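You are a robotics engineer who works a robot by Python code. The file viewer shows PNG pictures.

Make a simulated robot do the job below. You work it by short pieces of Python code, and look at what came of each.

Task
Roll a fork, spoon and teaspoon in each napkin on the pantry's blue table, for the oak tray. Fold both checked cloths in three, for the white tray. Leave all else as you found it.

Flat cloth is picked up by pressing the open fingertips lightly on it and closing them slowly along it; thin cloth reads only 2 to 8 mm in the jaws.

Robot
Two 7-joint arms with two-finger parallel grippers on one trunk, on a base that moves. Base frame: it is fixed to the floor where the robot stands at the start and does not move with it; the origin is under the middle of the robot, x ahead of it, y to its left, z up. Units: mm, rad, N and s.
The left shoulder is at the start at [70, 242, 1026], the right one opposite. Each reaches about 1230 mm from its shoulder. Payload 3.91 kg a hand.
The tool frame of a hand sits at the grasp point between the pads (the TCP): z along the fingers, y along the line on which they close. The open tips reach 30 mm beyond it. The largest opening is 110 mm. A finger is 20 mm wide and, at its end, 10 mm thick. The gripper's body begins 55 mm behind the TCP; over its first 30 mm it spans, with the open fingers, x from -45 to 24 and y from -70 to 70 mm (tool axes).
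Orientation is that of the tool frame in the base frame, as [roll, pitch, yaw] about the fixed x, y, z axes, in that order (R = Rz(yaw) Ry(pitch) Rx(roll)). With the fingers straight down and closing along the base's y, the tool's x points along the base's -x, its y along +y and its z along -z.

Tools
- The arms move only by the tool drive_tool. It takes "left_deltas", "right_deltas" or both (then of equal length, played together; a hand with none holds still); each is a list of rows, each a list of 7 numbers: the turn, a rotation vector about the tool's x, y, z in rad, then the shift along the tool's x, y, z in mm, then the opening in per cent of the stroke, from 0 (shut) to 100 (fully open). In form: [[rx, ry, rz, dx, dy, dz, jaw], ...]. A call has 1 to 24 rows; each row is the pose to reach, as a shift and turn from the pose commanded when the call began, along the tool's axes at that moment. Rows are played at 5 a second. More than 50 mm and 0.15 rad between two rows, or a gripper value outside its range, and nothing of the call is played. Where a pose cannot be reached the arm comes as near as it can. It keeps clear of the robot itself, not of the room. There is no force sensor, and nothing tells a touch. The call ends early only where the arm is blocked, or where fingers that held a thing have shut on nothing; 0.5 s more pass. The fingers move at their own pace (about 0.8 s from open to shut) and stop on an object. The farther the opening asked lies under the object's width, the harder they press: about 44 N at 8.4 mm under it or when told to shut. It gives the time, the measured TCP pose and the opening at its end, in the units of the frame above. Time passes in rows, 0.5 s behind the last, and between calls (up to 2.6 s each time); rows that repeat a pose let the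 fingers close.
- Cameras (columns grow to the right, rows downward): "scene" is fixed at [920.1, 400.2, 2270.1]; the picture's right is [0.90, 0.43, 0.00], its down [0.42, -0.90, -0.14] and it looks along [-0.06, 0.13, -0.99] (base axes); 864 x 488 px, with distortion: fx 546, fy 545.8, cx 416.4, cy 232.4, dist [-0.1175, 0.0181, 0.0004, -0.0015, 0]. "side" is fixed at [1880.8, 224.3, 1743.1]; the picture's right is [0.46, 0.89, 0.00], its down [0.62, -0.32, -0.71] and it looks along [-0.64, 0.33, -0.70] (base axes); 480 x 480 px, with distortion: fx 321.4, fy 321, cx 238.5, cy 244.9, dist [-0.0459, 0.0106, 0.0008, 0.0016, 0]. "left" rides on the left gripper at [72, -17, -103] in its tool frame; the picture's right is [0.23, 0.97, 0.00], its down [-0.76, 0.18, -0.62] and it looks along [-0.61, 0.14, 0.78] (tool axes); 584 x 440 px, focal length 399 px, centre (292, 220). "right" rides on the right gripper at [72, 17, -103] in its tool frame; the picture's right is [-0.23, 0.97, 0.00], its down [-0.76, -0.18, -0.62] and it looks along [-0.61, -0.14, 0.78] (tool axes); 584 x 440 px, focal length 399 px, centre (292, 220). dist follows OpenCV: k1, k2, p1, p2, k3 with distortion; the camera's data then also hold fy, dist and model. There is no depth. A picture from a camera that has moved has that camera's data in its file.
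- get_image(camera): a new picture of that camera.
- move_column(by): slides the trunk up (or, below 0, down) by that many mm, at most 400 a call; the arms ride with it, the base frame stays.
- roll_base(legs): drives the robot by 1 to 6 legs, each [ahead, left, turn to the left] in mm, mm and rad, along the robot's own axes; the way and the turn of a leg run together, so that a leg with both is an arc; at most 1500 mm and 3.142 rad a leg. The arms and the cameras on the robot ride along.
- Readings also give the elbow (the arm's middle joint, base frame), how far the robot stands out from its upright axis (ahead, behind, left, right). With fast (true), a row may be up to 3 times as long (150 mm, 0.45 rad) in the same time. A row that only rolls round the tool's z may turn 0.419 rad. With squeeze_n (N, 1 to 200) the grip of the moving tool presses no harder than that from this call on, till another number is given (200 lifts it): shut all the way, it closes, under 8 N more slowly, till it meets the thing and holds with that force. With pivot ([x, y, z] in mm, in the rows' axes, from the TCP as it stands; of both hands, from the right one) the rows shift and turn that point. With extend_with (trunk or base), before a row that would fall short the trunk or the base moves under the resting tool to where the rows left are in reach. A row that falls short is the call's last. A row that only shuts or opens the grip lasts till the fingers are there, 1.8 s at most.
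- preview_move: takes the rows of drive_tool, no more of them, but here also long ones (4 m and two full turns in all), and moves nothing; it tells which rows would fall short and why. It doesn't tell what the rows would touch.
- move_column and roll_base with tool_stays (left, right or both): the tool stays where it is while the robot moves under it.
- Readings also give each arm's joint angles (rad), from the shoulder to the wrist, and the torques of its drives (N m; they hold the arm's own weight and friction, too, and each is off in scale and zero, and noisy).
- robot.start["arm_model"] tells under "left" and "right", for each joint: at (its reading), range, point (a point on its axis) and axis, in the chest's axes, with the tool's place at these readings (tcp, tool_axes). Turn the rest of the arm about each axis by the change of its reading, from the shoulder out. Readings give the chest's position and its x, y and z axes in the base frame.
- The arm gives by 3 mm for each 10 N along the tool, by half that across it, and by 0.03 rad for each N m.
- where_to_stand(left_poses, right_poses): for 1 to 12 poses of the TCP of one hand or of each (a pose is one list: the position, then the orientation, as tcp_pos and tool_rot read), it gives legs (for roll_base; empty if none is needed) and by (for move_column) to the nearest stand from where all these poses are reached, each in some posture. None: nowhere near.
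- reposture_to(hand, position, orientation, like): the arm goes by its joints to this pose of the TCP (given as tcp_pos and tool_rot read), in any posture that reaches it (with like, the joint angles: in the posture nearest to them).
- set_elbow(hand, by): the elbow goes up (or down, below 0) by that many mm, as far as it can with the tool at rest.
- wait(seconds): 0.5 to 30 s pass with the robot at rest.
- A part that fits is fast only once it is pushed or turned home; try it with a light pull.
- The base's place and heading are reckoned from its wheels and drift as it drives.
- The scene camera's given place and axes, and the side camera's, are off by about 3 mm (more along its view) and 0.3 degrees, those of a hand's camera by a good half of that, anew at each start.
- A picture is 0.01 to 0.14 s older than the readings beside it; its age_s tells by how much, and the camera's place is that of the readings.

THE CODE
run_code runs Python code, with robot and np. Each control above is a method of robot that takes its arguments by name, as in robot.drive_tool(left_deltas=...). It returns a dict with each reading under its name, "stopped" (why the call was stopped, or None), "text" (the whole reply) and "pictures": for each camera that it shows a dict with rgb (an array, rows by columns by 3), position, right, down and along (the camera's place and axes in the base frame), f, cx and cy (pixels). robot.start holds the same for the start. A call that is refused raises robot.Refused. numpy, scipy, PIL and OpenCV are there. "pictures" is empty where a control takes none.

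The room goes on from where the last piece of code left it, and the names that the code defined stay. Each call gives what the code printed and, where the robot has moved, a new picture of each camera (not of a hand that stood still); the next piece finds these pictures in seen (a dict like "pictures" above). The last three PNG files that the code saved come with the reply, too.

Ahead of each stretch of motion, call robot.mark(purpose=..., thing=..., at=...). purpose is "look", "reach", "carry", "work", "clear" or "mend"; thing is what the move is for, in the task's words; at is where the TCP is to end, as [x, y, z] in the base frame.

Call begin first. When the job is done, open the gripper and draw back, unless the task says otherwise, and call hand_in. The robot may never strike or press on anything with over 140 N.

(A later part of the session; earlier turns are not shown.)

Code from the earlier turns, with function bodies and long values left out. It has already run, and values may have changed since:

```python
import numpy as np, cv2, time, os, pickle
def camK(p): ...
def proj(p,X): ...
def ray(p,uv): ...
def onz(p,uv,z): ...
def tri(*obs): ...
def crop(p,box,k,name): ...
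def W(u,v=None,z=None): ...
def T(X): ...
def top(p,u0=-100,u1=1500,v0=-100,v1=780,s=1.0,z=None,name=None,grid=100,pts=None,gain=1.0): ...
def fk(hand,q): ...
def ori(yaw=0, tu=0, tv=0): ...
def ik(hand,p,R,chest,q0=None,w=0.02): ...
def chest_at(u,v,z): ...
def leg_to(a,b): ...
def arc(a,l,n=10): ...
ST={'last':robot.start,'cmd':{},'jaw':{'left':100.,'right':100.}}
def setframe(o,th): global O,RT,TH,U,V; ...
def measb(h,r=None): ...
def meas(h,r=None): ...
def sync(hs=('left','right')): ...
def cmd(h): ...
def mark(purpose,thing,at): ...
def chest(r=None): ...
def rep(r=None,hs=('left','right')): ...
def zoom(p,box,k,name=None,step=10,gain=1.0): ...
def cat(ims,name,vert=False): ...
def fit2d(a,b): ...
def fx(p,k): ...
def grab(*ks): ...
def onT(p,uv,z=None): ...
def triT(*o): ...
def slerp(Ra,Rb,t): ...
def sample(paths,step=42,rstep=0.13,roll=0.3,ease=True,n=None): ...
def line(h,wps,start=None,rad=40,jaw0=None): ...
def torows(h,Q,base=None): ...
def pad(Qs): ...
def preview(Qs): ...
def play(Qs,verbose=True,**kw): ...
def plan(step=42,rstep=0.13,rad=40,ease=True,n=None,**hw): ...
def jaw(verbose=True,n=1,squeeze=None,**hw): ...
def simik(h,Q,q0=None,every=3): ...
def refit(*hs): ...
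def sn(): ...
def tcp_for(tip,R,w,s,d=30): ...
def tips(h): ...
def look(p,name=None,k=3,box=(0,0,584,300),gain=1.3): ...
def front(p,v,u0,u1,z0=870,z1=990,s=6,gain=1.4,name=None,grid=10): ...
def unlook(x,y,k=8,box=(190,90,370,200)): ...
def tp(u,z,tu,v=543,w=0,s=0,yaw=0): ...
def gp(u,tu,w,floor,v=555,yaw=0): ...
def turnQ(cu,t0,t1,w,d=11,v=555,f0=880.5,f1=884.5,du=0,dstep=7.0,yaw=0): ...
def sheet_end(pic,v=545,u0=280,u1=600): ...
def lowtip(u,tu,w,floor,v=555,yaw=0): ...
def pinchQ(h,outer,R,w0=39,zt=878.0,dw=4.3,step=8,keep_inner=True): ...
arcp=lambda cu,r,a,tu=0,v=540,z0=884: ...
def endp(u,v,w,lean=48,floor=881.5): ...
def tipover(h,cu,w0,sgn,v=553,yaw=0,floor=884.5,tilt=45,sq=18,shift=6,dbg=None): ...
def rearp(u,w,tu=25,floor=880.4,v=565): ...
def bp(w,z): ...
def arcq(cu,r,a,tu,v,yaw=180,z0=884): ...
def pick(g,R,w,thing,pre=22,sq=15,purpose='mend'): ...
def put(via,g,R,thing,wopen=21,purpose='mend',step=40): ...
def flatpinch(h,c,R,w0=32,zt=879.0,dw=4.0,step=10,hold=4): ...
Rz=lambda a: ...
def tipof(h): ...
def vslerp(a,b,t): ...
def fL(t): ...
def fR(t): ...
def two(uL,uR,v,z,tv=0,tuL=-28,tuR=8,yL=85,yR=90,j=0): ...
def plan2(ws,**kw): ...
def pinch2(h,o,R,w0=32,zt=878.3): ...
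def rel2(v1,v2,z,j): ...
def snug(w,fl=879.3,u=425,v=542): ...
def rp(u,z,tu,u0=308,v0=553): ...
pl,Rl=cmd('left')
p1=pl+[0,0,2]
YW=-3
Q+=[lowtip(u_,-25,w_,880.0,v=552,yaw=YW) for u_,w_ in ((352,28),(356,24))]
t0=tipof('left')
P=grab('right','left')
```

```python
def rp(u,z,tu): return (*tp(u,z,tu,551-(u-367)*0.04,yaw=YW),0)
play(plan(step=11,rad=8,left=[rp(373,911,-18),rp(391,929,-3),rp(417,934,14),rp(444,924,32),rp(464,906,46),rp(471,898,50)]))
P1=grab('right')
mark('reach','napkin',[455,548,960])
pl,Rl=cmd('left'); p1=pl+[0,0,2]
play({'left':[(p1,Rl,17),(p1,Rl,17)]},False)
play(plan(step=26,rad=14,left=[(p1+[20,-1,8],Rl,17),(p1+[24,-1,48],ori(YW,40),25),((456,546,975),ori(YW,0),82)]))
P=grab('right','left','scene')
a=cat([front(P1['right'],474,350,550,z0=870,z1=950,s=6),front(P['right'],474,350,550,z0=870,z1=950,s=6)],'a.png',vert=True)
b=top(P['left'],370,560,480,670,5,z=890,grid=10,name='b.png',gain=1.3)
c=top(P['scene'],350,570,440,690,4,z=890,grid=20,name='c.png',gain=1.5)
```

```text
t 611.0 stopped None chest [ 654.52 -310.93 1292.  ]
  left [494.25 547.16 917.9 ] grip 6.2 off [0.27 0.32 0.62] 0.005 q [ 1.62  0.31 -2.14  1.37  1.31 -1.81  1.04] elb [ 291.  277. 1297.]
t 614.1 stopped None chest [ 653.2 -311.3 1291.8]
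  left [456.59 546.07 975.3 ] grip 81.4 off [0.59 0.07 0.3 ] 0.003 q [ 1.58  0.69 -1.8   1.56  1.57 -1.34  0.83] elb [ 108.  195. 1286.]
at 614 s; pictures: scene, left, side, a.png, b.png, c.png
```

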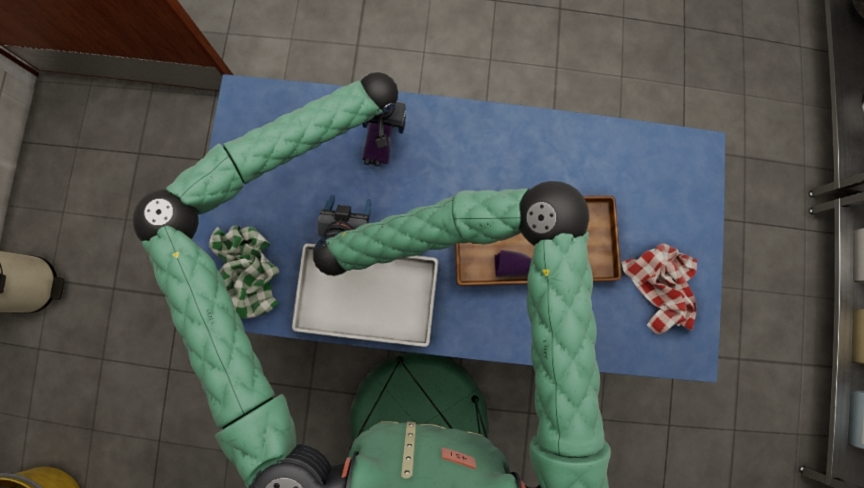

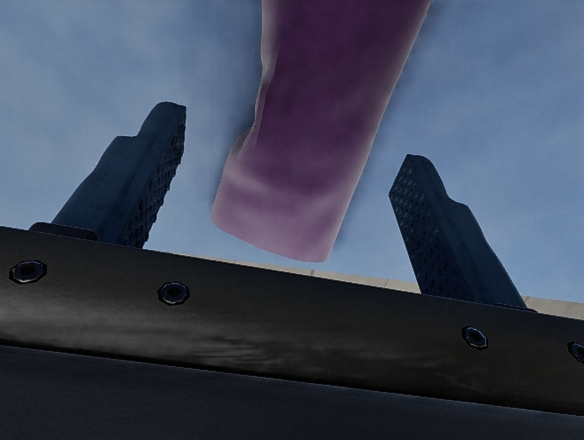

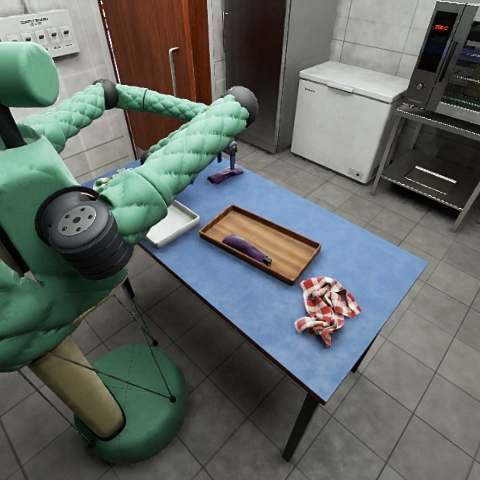

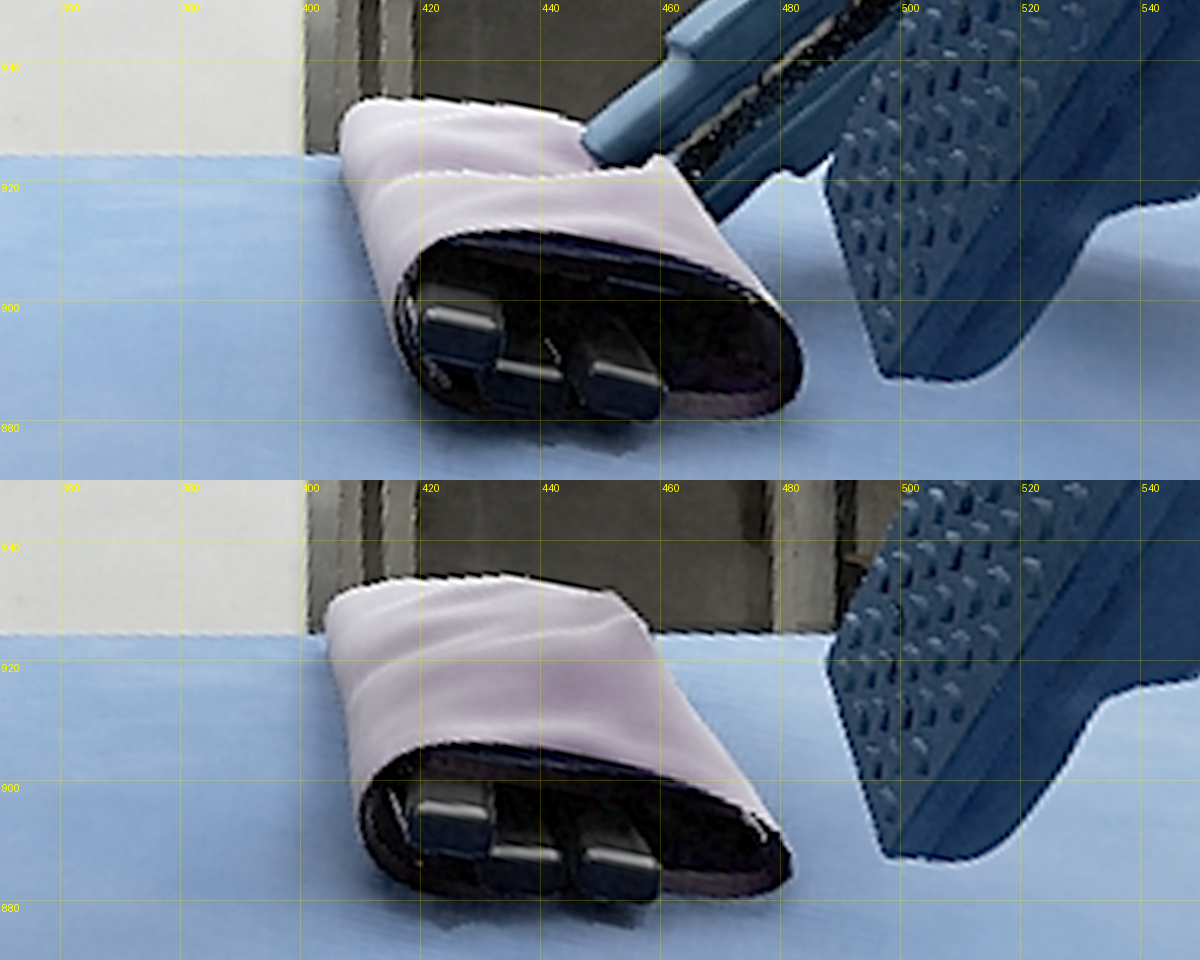

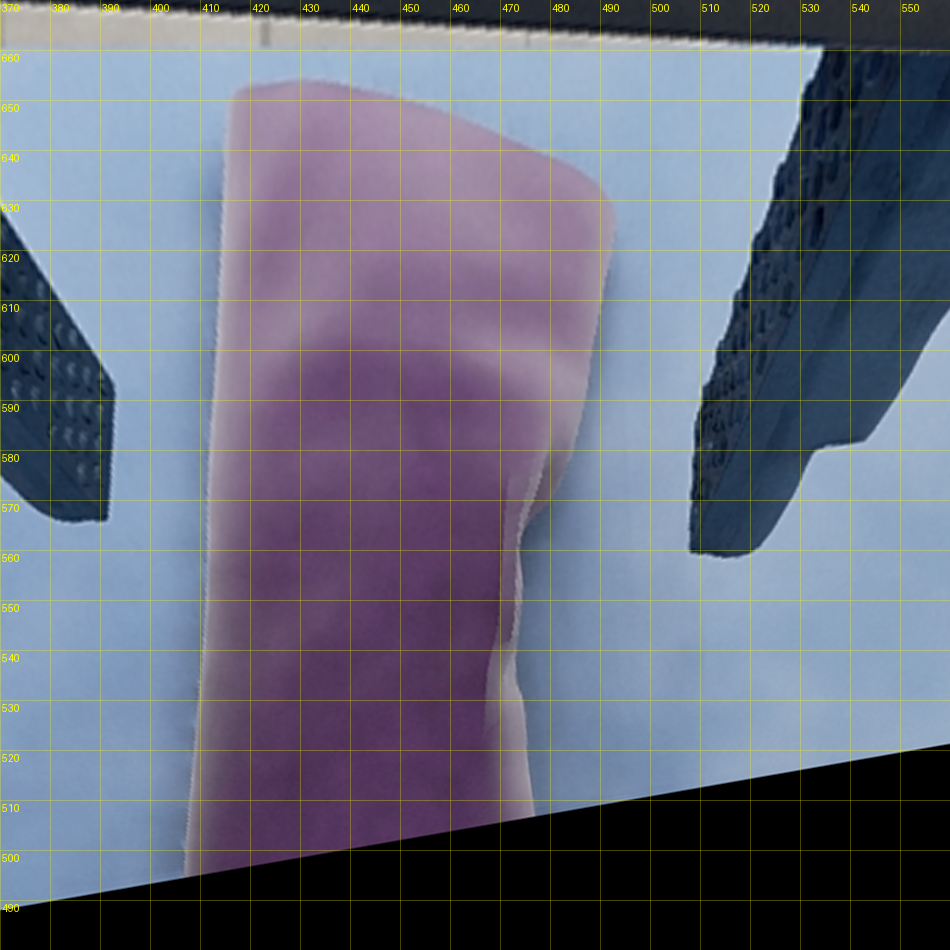

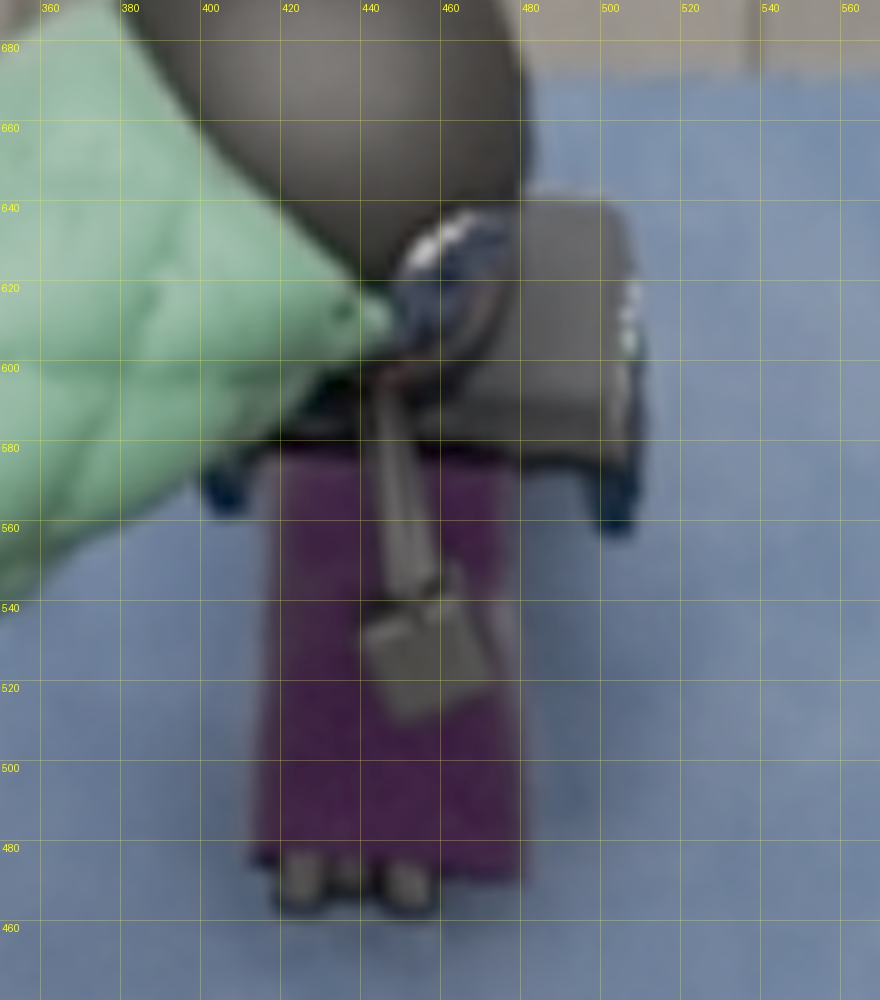

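```python
mark('reach','napkin roll',[443,546,911])
Rg=ori(YW)
Q=[(np.array([u_,546,z_]),Rg,80) for u_,z_ in ((450,965),(445,948),(443,931),(442.5,918),(442.5,912),(442.5,910.8))]
Q+=[(np.array([u_,546,910.8]),Rg,w_) for u_,w_ in ((441,70),(439,60),(437.5,53))]
play({'left':Q},False,squeeze_n=28)
jaw(left=0,squeeze=28)
mark('carry','napkin roll',[873,325,920])
play({'left':[(np.array([437.5,546,z_]),Rg,0) for z_ in (913,918,926,938,955)]})
P=grab('right','left')
a=front(P['right'],474,350,550,z0=870,z1=1000,s=6,name='a.png')
b=look(P['left'],name='b.png',k=2,box=(0,0,584,440))
```

```text
t 618.7 stopped None chest [ 652.74 -311.98 1289.7 ]
  left [437.6  546.66 912.4 ] grip 17.4 off [0.1  0.66 1.6 ] 0.004 q [ 1.51  0.7  -1.82  1.52  1.53 -1.28  0.8 ] elb [ 106.  193. 1256.]
t 620.5 stopped None chest [ 652.6 -311.5 1294. ]
  left [437.68 546.31 955.3 ] grip 17.4 off [0.18 0.31 0.3 ] 0.003 q [ 1.55  0.71 -1.8   1.54  1.55 -1.32  0.81] elb [ 100.  189. 1277.]
at 622 s; pictures: scene, left, side, a.png, b.png
```

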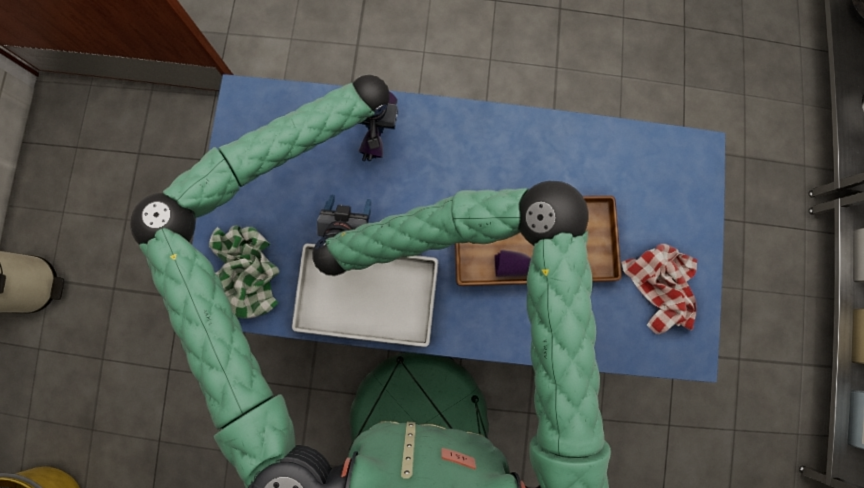

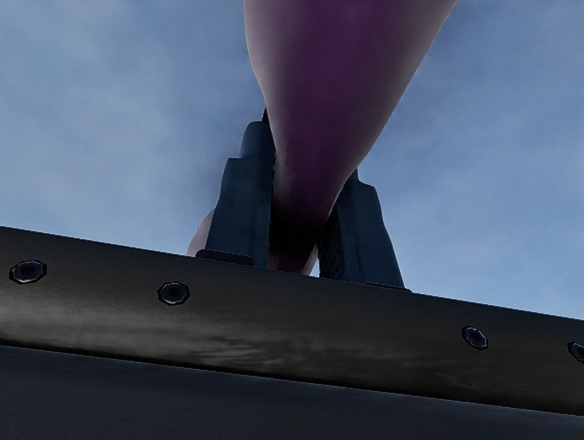

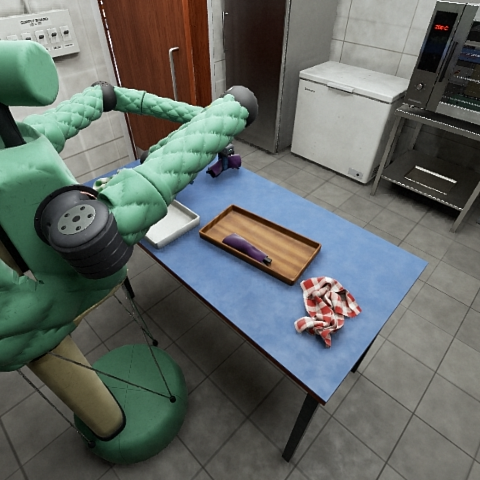

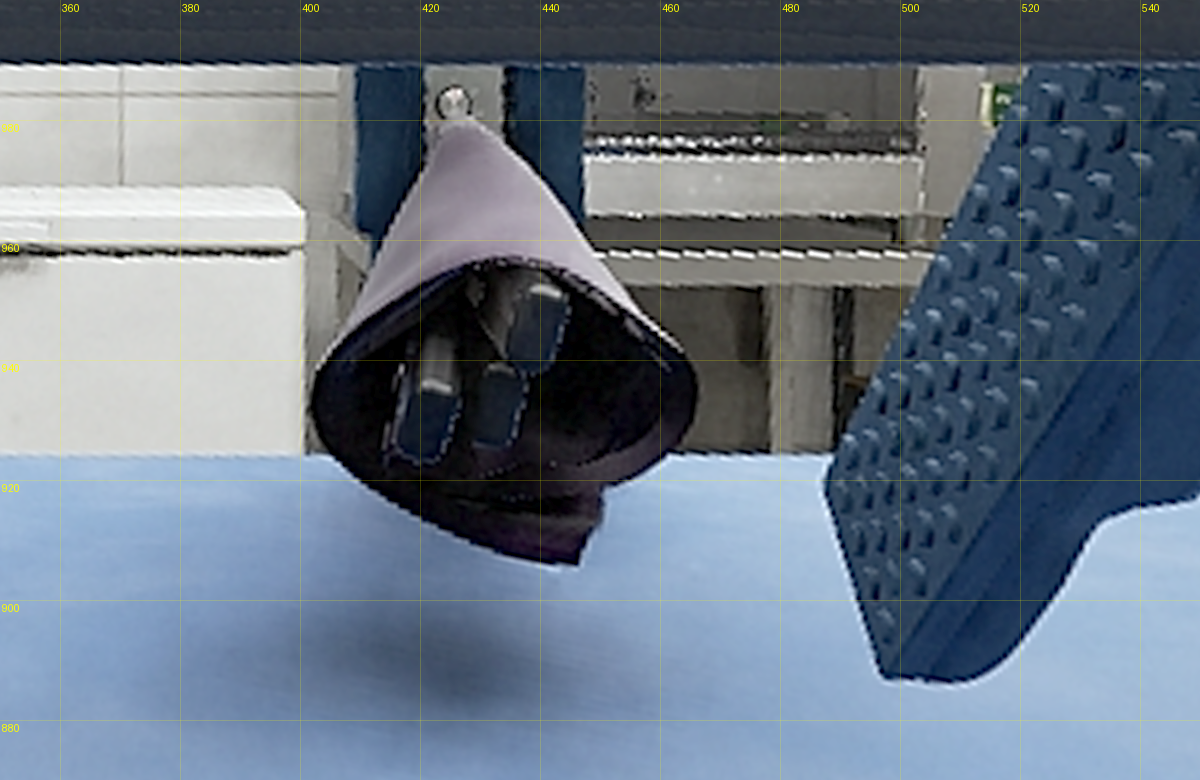

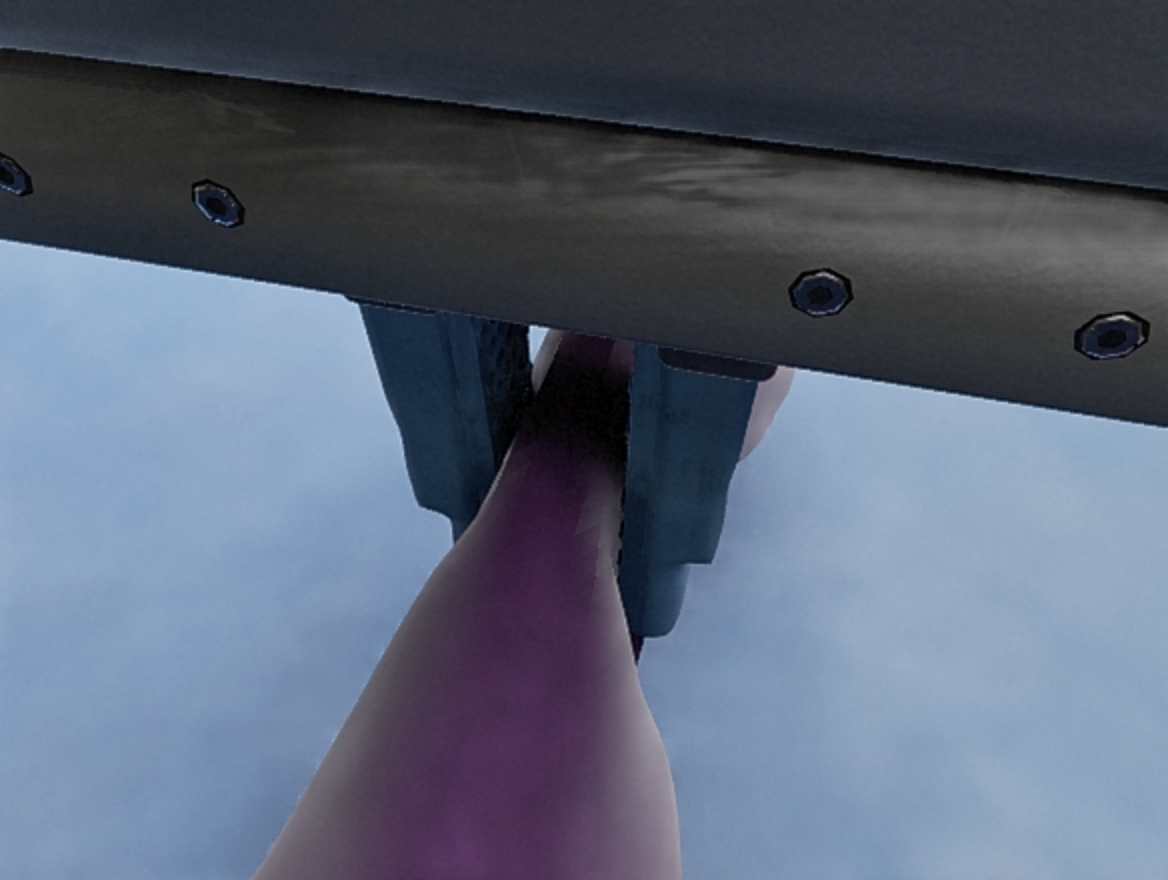

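```python
mark('carry','napkin roll',[873,325,920])
Rt=ori(97.85)
e1=np.array([np.cos(np.radians(7.85)),np.sin(np.radians(7.85)),0]); e2=np.array([-e1[1],e1[0],0])
G=np.array([885,213,919.5])+3.5*e1+112*e2
Qs=plan(step=42,rad=40,left=[((455,546,1000),Rg,0),((620,490,1020),ori(35),0),((800,400,1010),ori(85),0),(G+22*e2+[0,0,45],Rt,0)],
        right=[((470,300,1060),ori(0,0,-32),70),((900,200,1140),ori(0,0,-8),50),((1215,125,1120),ori(0,0,0),40)])
print(len(Qs['left'])); print(preview(Qs))
```

```text
24
every row is in reach
{'stopped': None, 'text': 'every row is in reach', 'every row is in reach': '', 'pictures': {}}
at 623 s; pictures: scene, side
```

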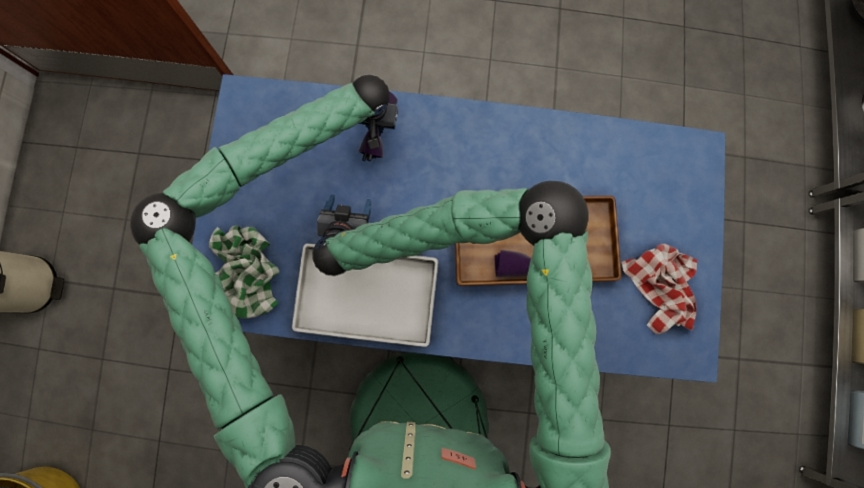

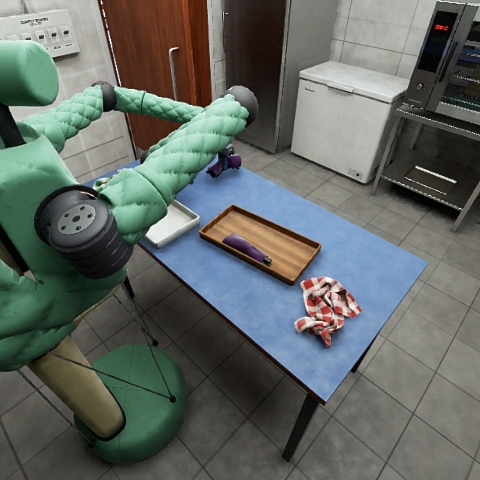

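```python
play(Qs)
P=grab('right','left','scene','side')
b=look(P['left'],name='b.png',k=2,box=(0,0,584,440))
c=top(P['scene'],640,1140,160,480,2.5,z=900,grid=20,name='c.png',gain=1.3)
```

```text
t 633.5 stopped None chest [ 664.81 -315.96 1290.3 ]
  left [869.4  346.65 963.9 ] grip 15.3 off [-0.76  0.43 -0.6 ] 0.003 q [ 2.08 -0.17 -2.43  1.68  2.24 -0.7   3.02] elb [ 542.  221. 1527.]
  right [1213.95  125.12 1119.  ] grip 40.8 off [-1.05  0.12 -1.  ] 0.003 q [ 2.22  1.77 -2.08  2.32  1.56 -1.74  0.56] elb [1437. -320. 1231.]
at 634 s; pictures: scene, right, left, side, b.png, c.png
```

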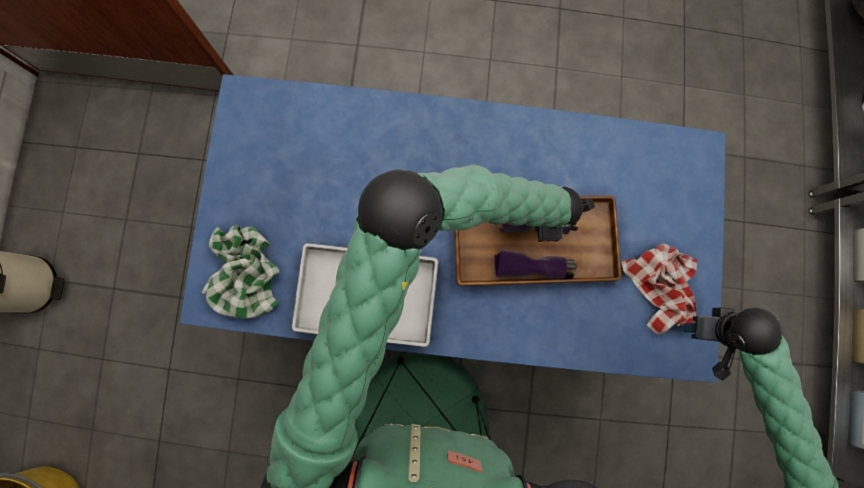

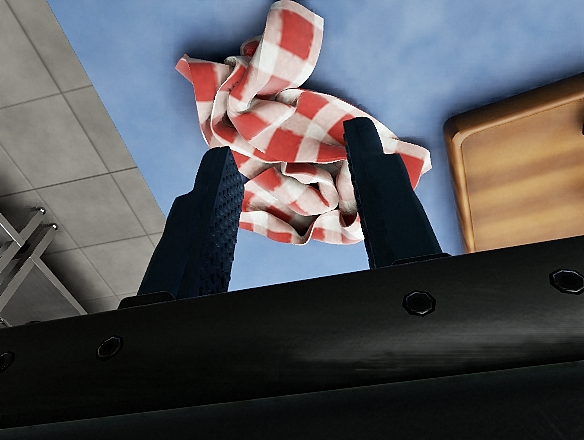

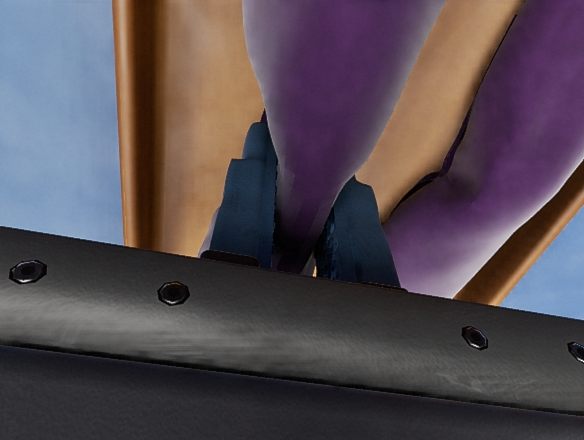

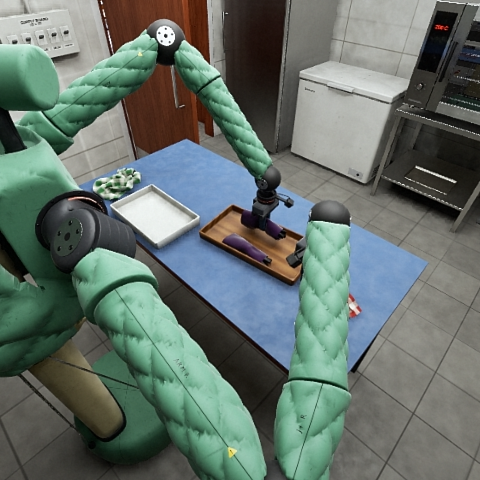

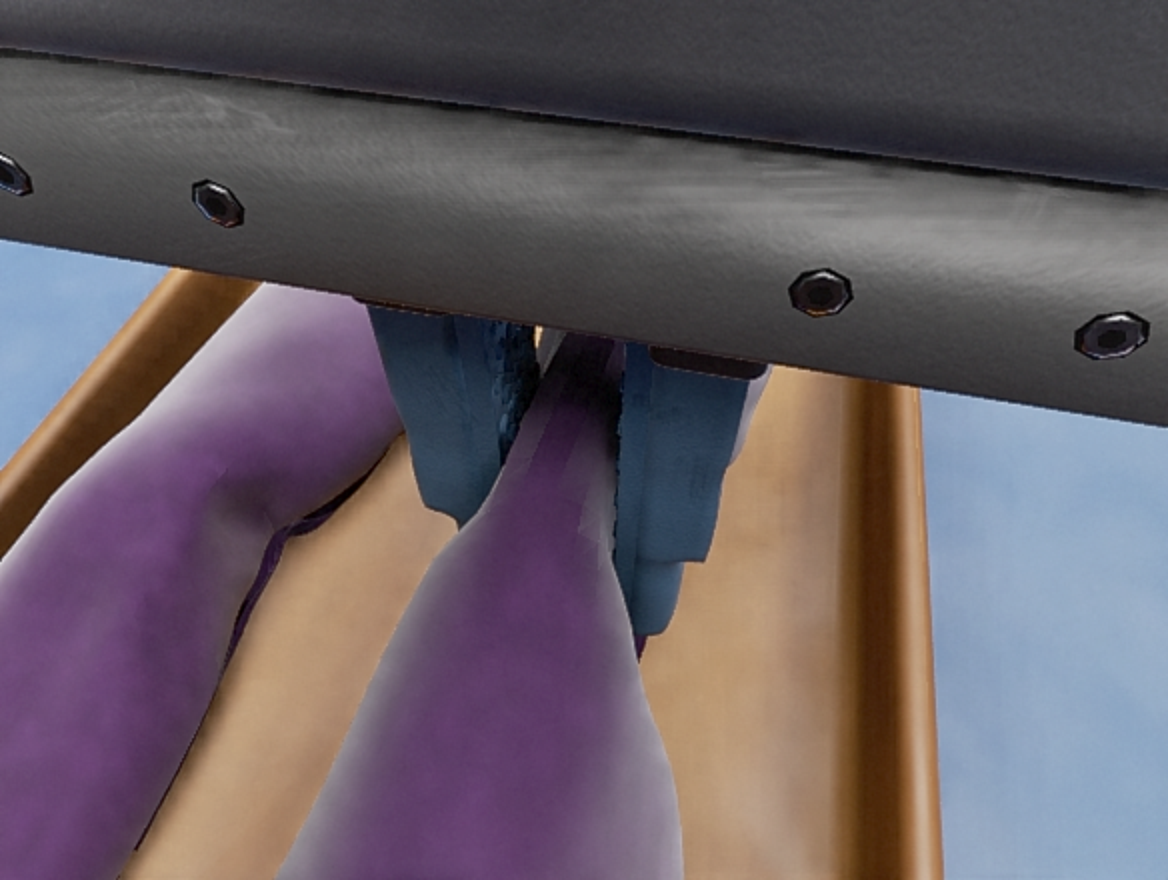

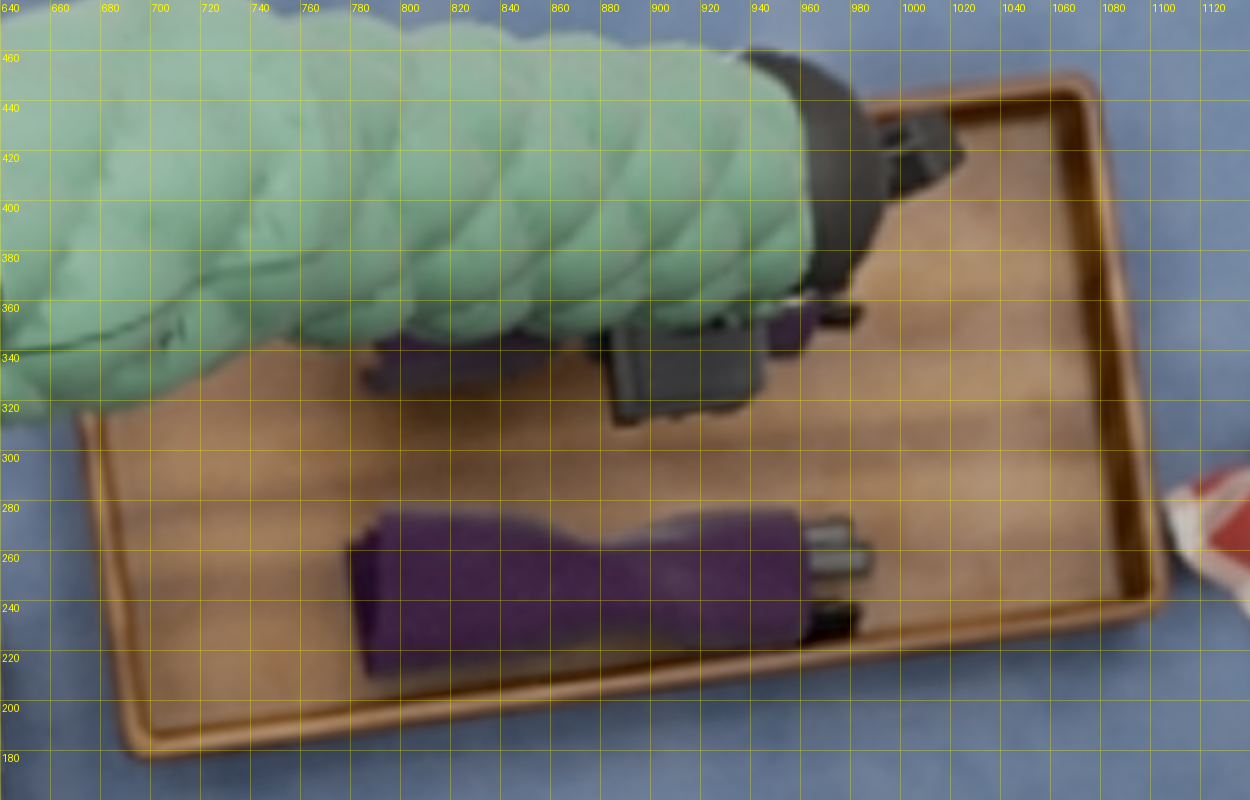

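```python
G=np.array([885,213,919.6])+3.5*e1+108*e2
Qs=plan(step=11,rad=8,left=[(G+20*e2+[0,0,17],Rt,0),(G+7*e2+[0,0,4],Rt,0),(G,Rt,0)])
Qs['left']+=[(G,Rt,0)]
play(Qs,False)
mark('clear','napkin roll',G+[0,0,90])
play({'left':[(G,Rt,w_) for w_ in (22,29,37,46,54)]+[(G+[0,0,z_],Rt,56) for z_ in (4,16,36,60,85)]})
P=grab('right','left','scene','side')
b=look(P['left'],name='b.png',k=2,box=(0,0,584,440))
c=cat([top(P['scene'],740,1040,190,420,3,z=900,grid=20,gain=1.3),zoom(P['side'],(215,195,305,280),8,gain=1.4)],'c.png')
print(onT(P['scene'],(810,195),z=0),onT(P['scene'],(803,470),z=0))
```

```text
t 648.1 stopped None chest [ 664.86 -317.26 1290.8 ]
  left [ 872.87  319.94 1004.7 ] grip 54.3 off [-0.84 -0.52  0.1 ] 0.003 q [ 2.19 -0.2  -2.43  1.75  2.35 -0.67  2.99] elb [ 556.  191. 1574.]
[2321.55  799.04    0.  ] [2337.28 -413.11    0.  ]
at 648 s; pictures: scene, left, side, b.png, c.png
```

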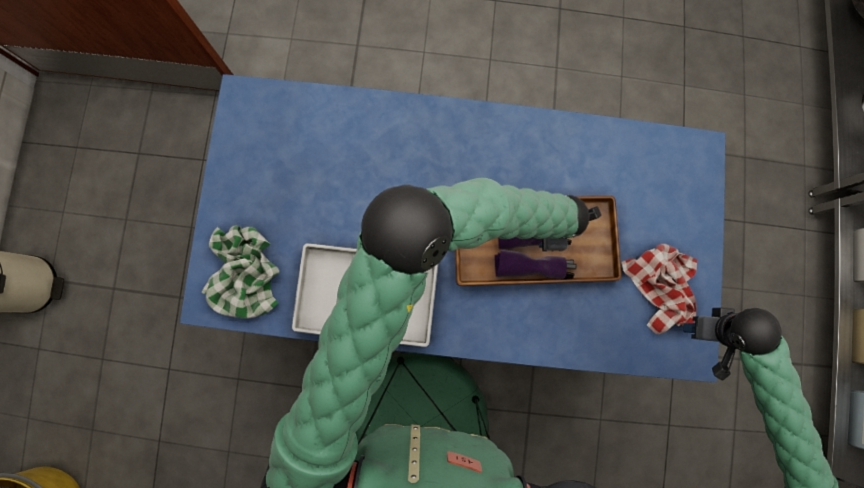

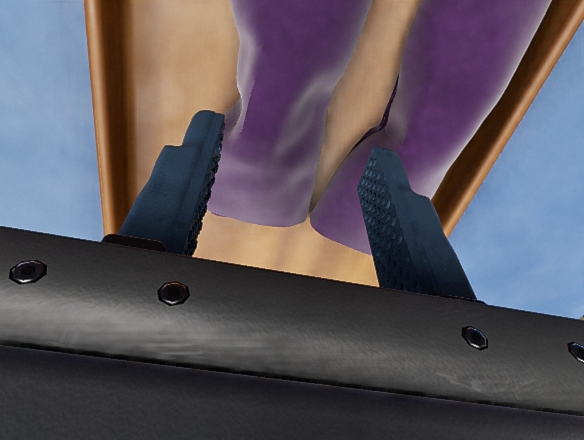

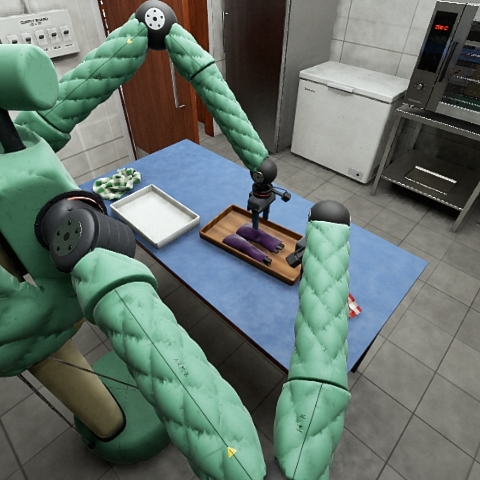

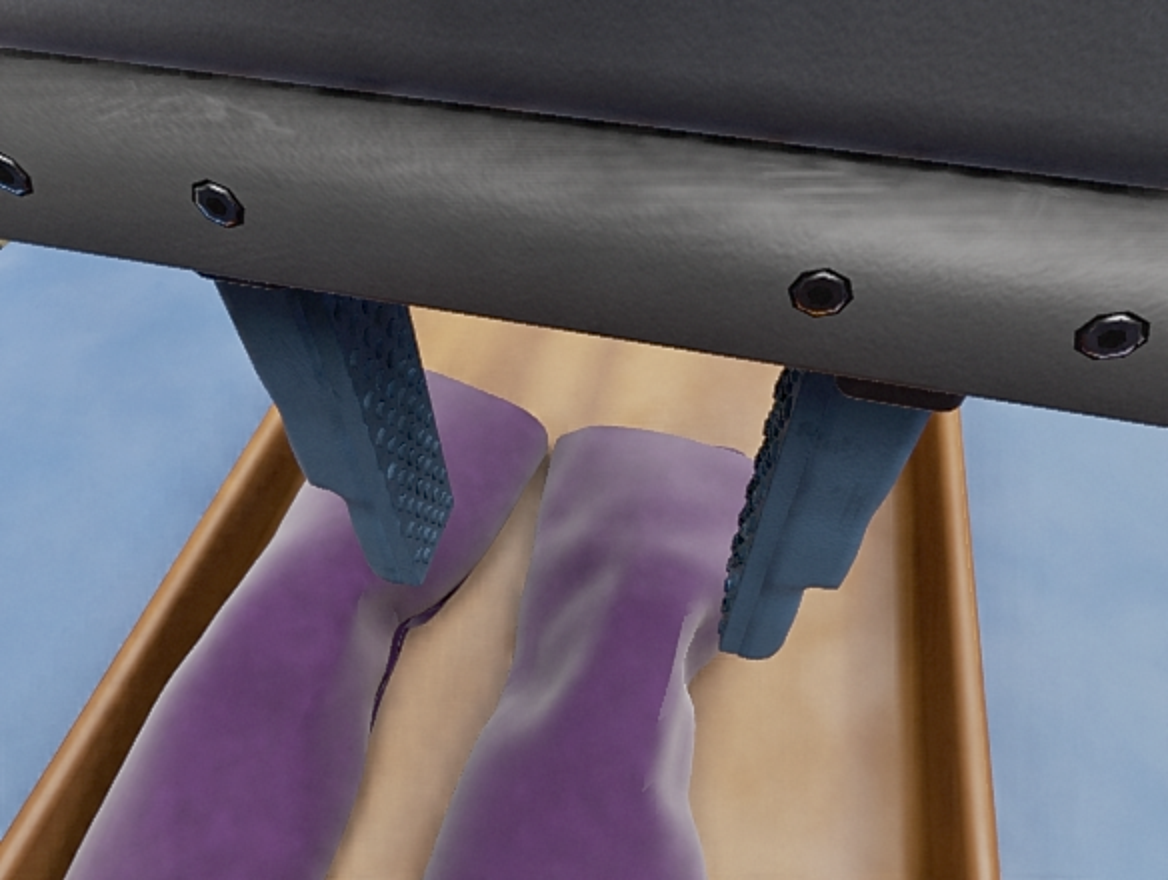

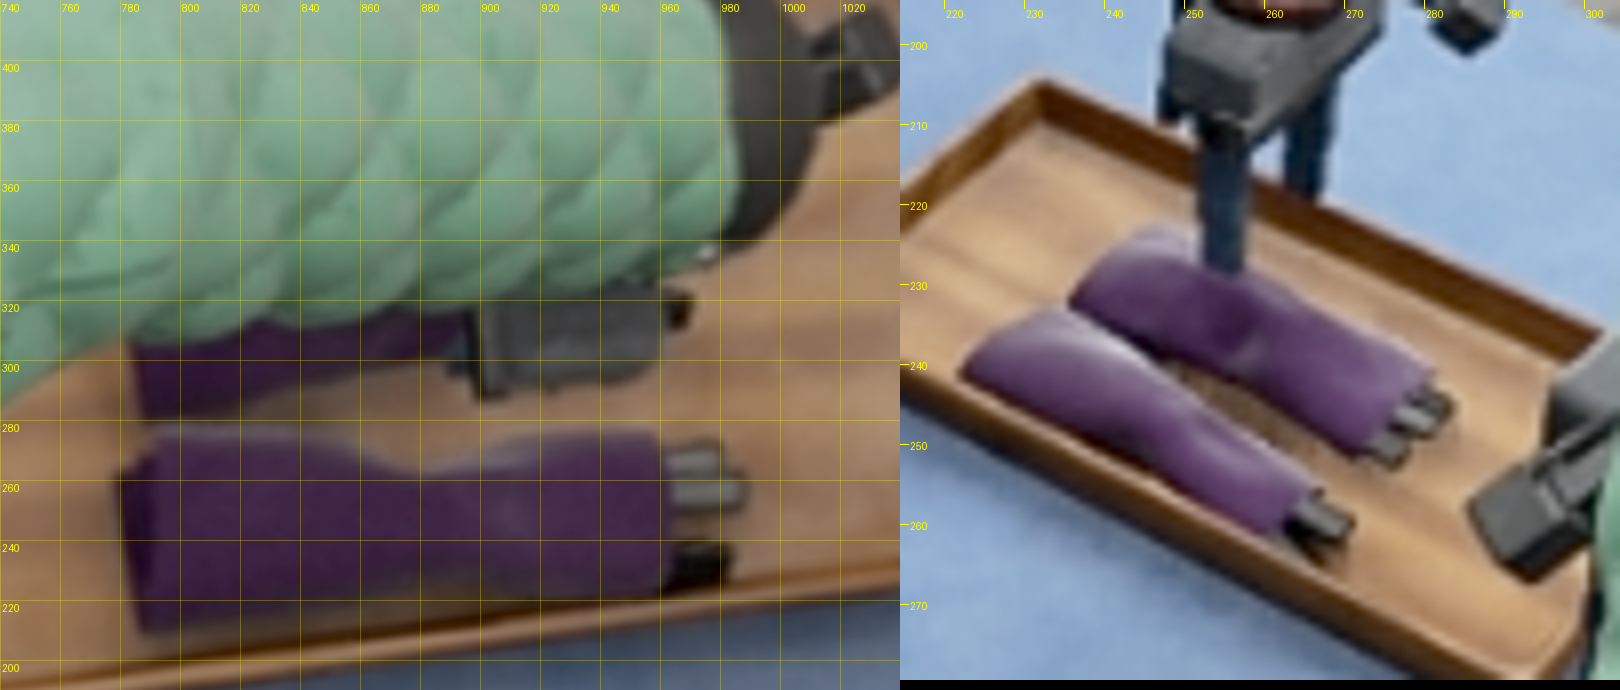

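```python
a=look(P['right'],name='a.png',k=4,box=(150,0,460,270),gain=1.1)
b=cat([top(P['right'],1090,1350,90,370,3.2,z=885,grid=20),top(P['scene'],1090,1350,90,370,3.2,z=885,grid=20,gain=1.2)],'b.png')
```

```text
at 648 s; pictures: a.png, b.png
```

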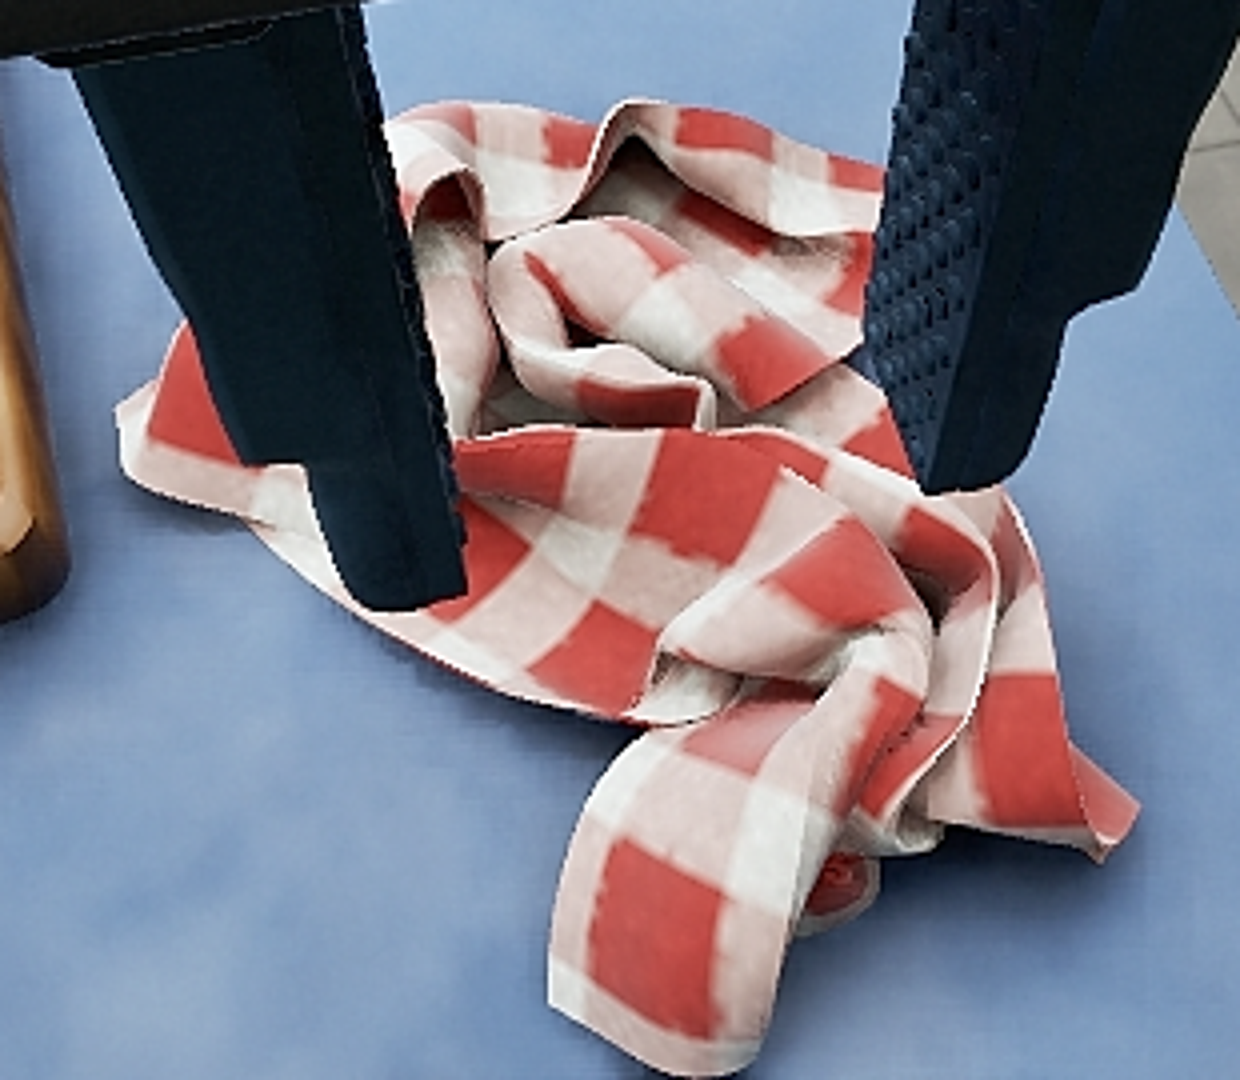

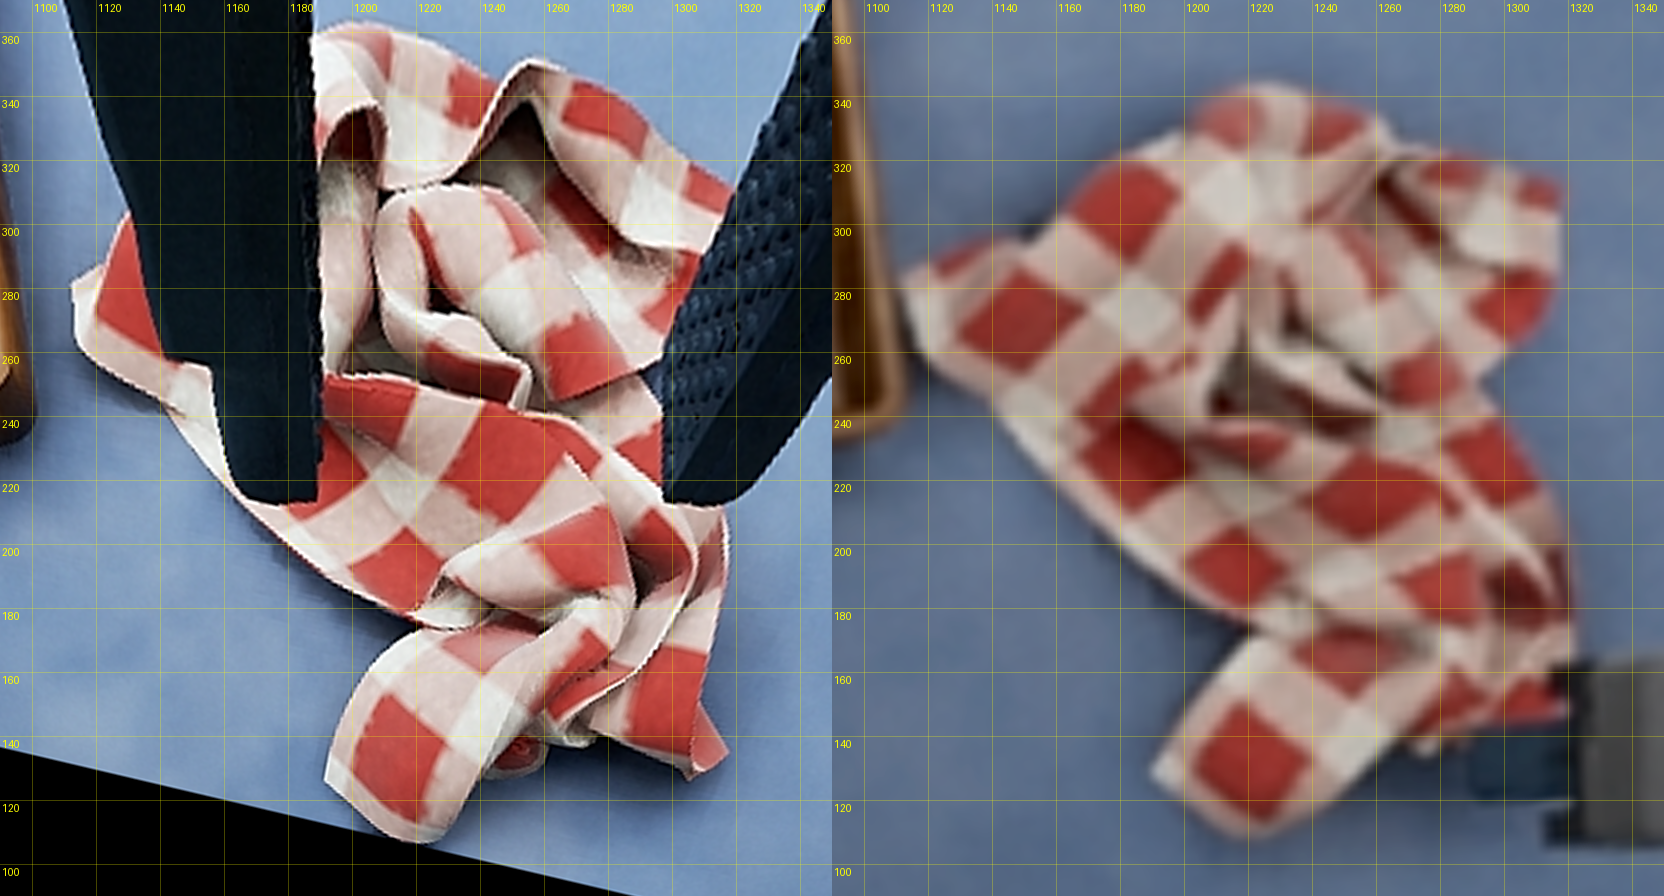

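```python
mark('reach','red checked cloth',[1203,130,950])
RC=ori(15,-4); sC=1 if RC[2,1]<0 else -1
pC=tcp_for((1185,125.5,925),RC,38,sC)
Qs=plan(step=40,rad=40,left=[((850,315,1070),ori(85),45),((700,300,1130),ori(35,0,-30),30),((560,290,1150),ori(0,0,-70),22)],
        right=[(pC+[4,-2,60],RC,38),(pC,RC,38)])
play(Qs)
P=grab('right','scene','side')
a=look(P['right'],name='a.png',k=2,box=(0,0,584,300),gain=1.1)
b=top(P['right'],1150,1300,80,230,6,z=885,grid=10,name='b.png')
c=top(P['scene'],640,1140,160,480,2.5,z=900,grid=20,name='c.png',gain=1.3)
```

```text
t 652.7 stopped None chest [ 661.59 -317.42 1291.3 ]
  left [ 559.63  290.75 1150.  ] grip 21.3 off [-0.37  0.75  0.  ] 0.003 q [ 2.32  0.34 -2.56  2.52  0.39 -1.45  2.54] elb [ 264.  151. 1622.]
  right [1200.2   130.58  955.8 ] grip 37.7 off [-1.02  0.16 -0.41] 0.003 q [ 1.81  1.67 -2.13  2.29  1.28 -1.39  0.39] elb [1442. -289. 1268.]
at 653 s; pictures: scene, right, left, side, a.png, b.png, c.png
```

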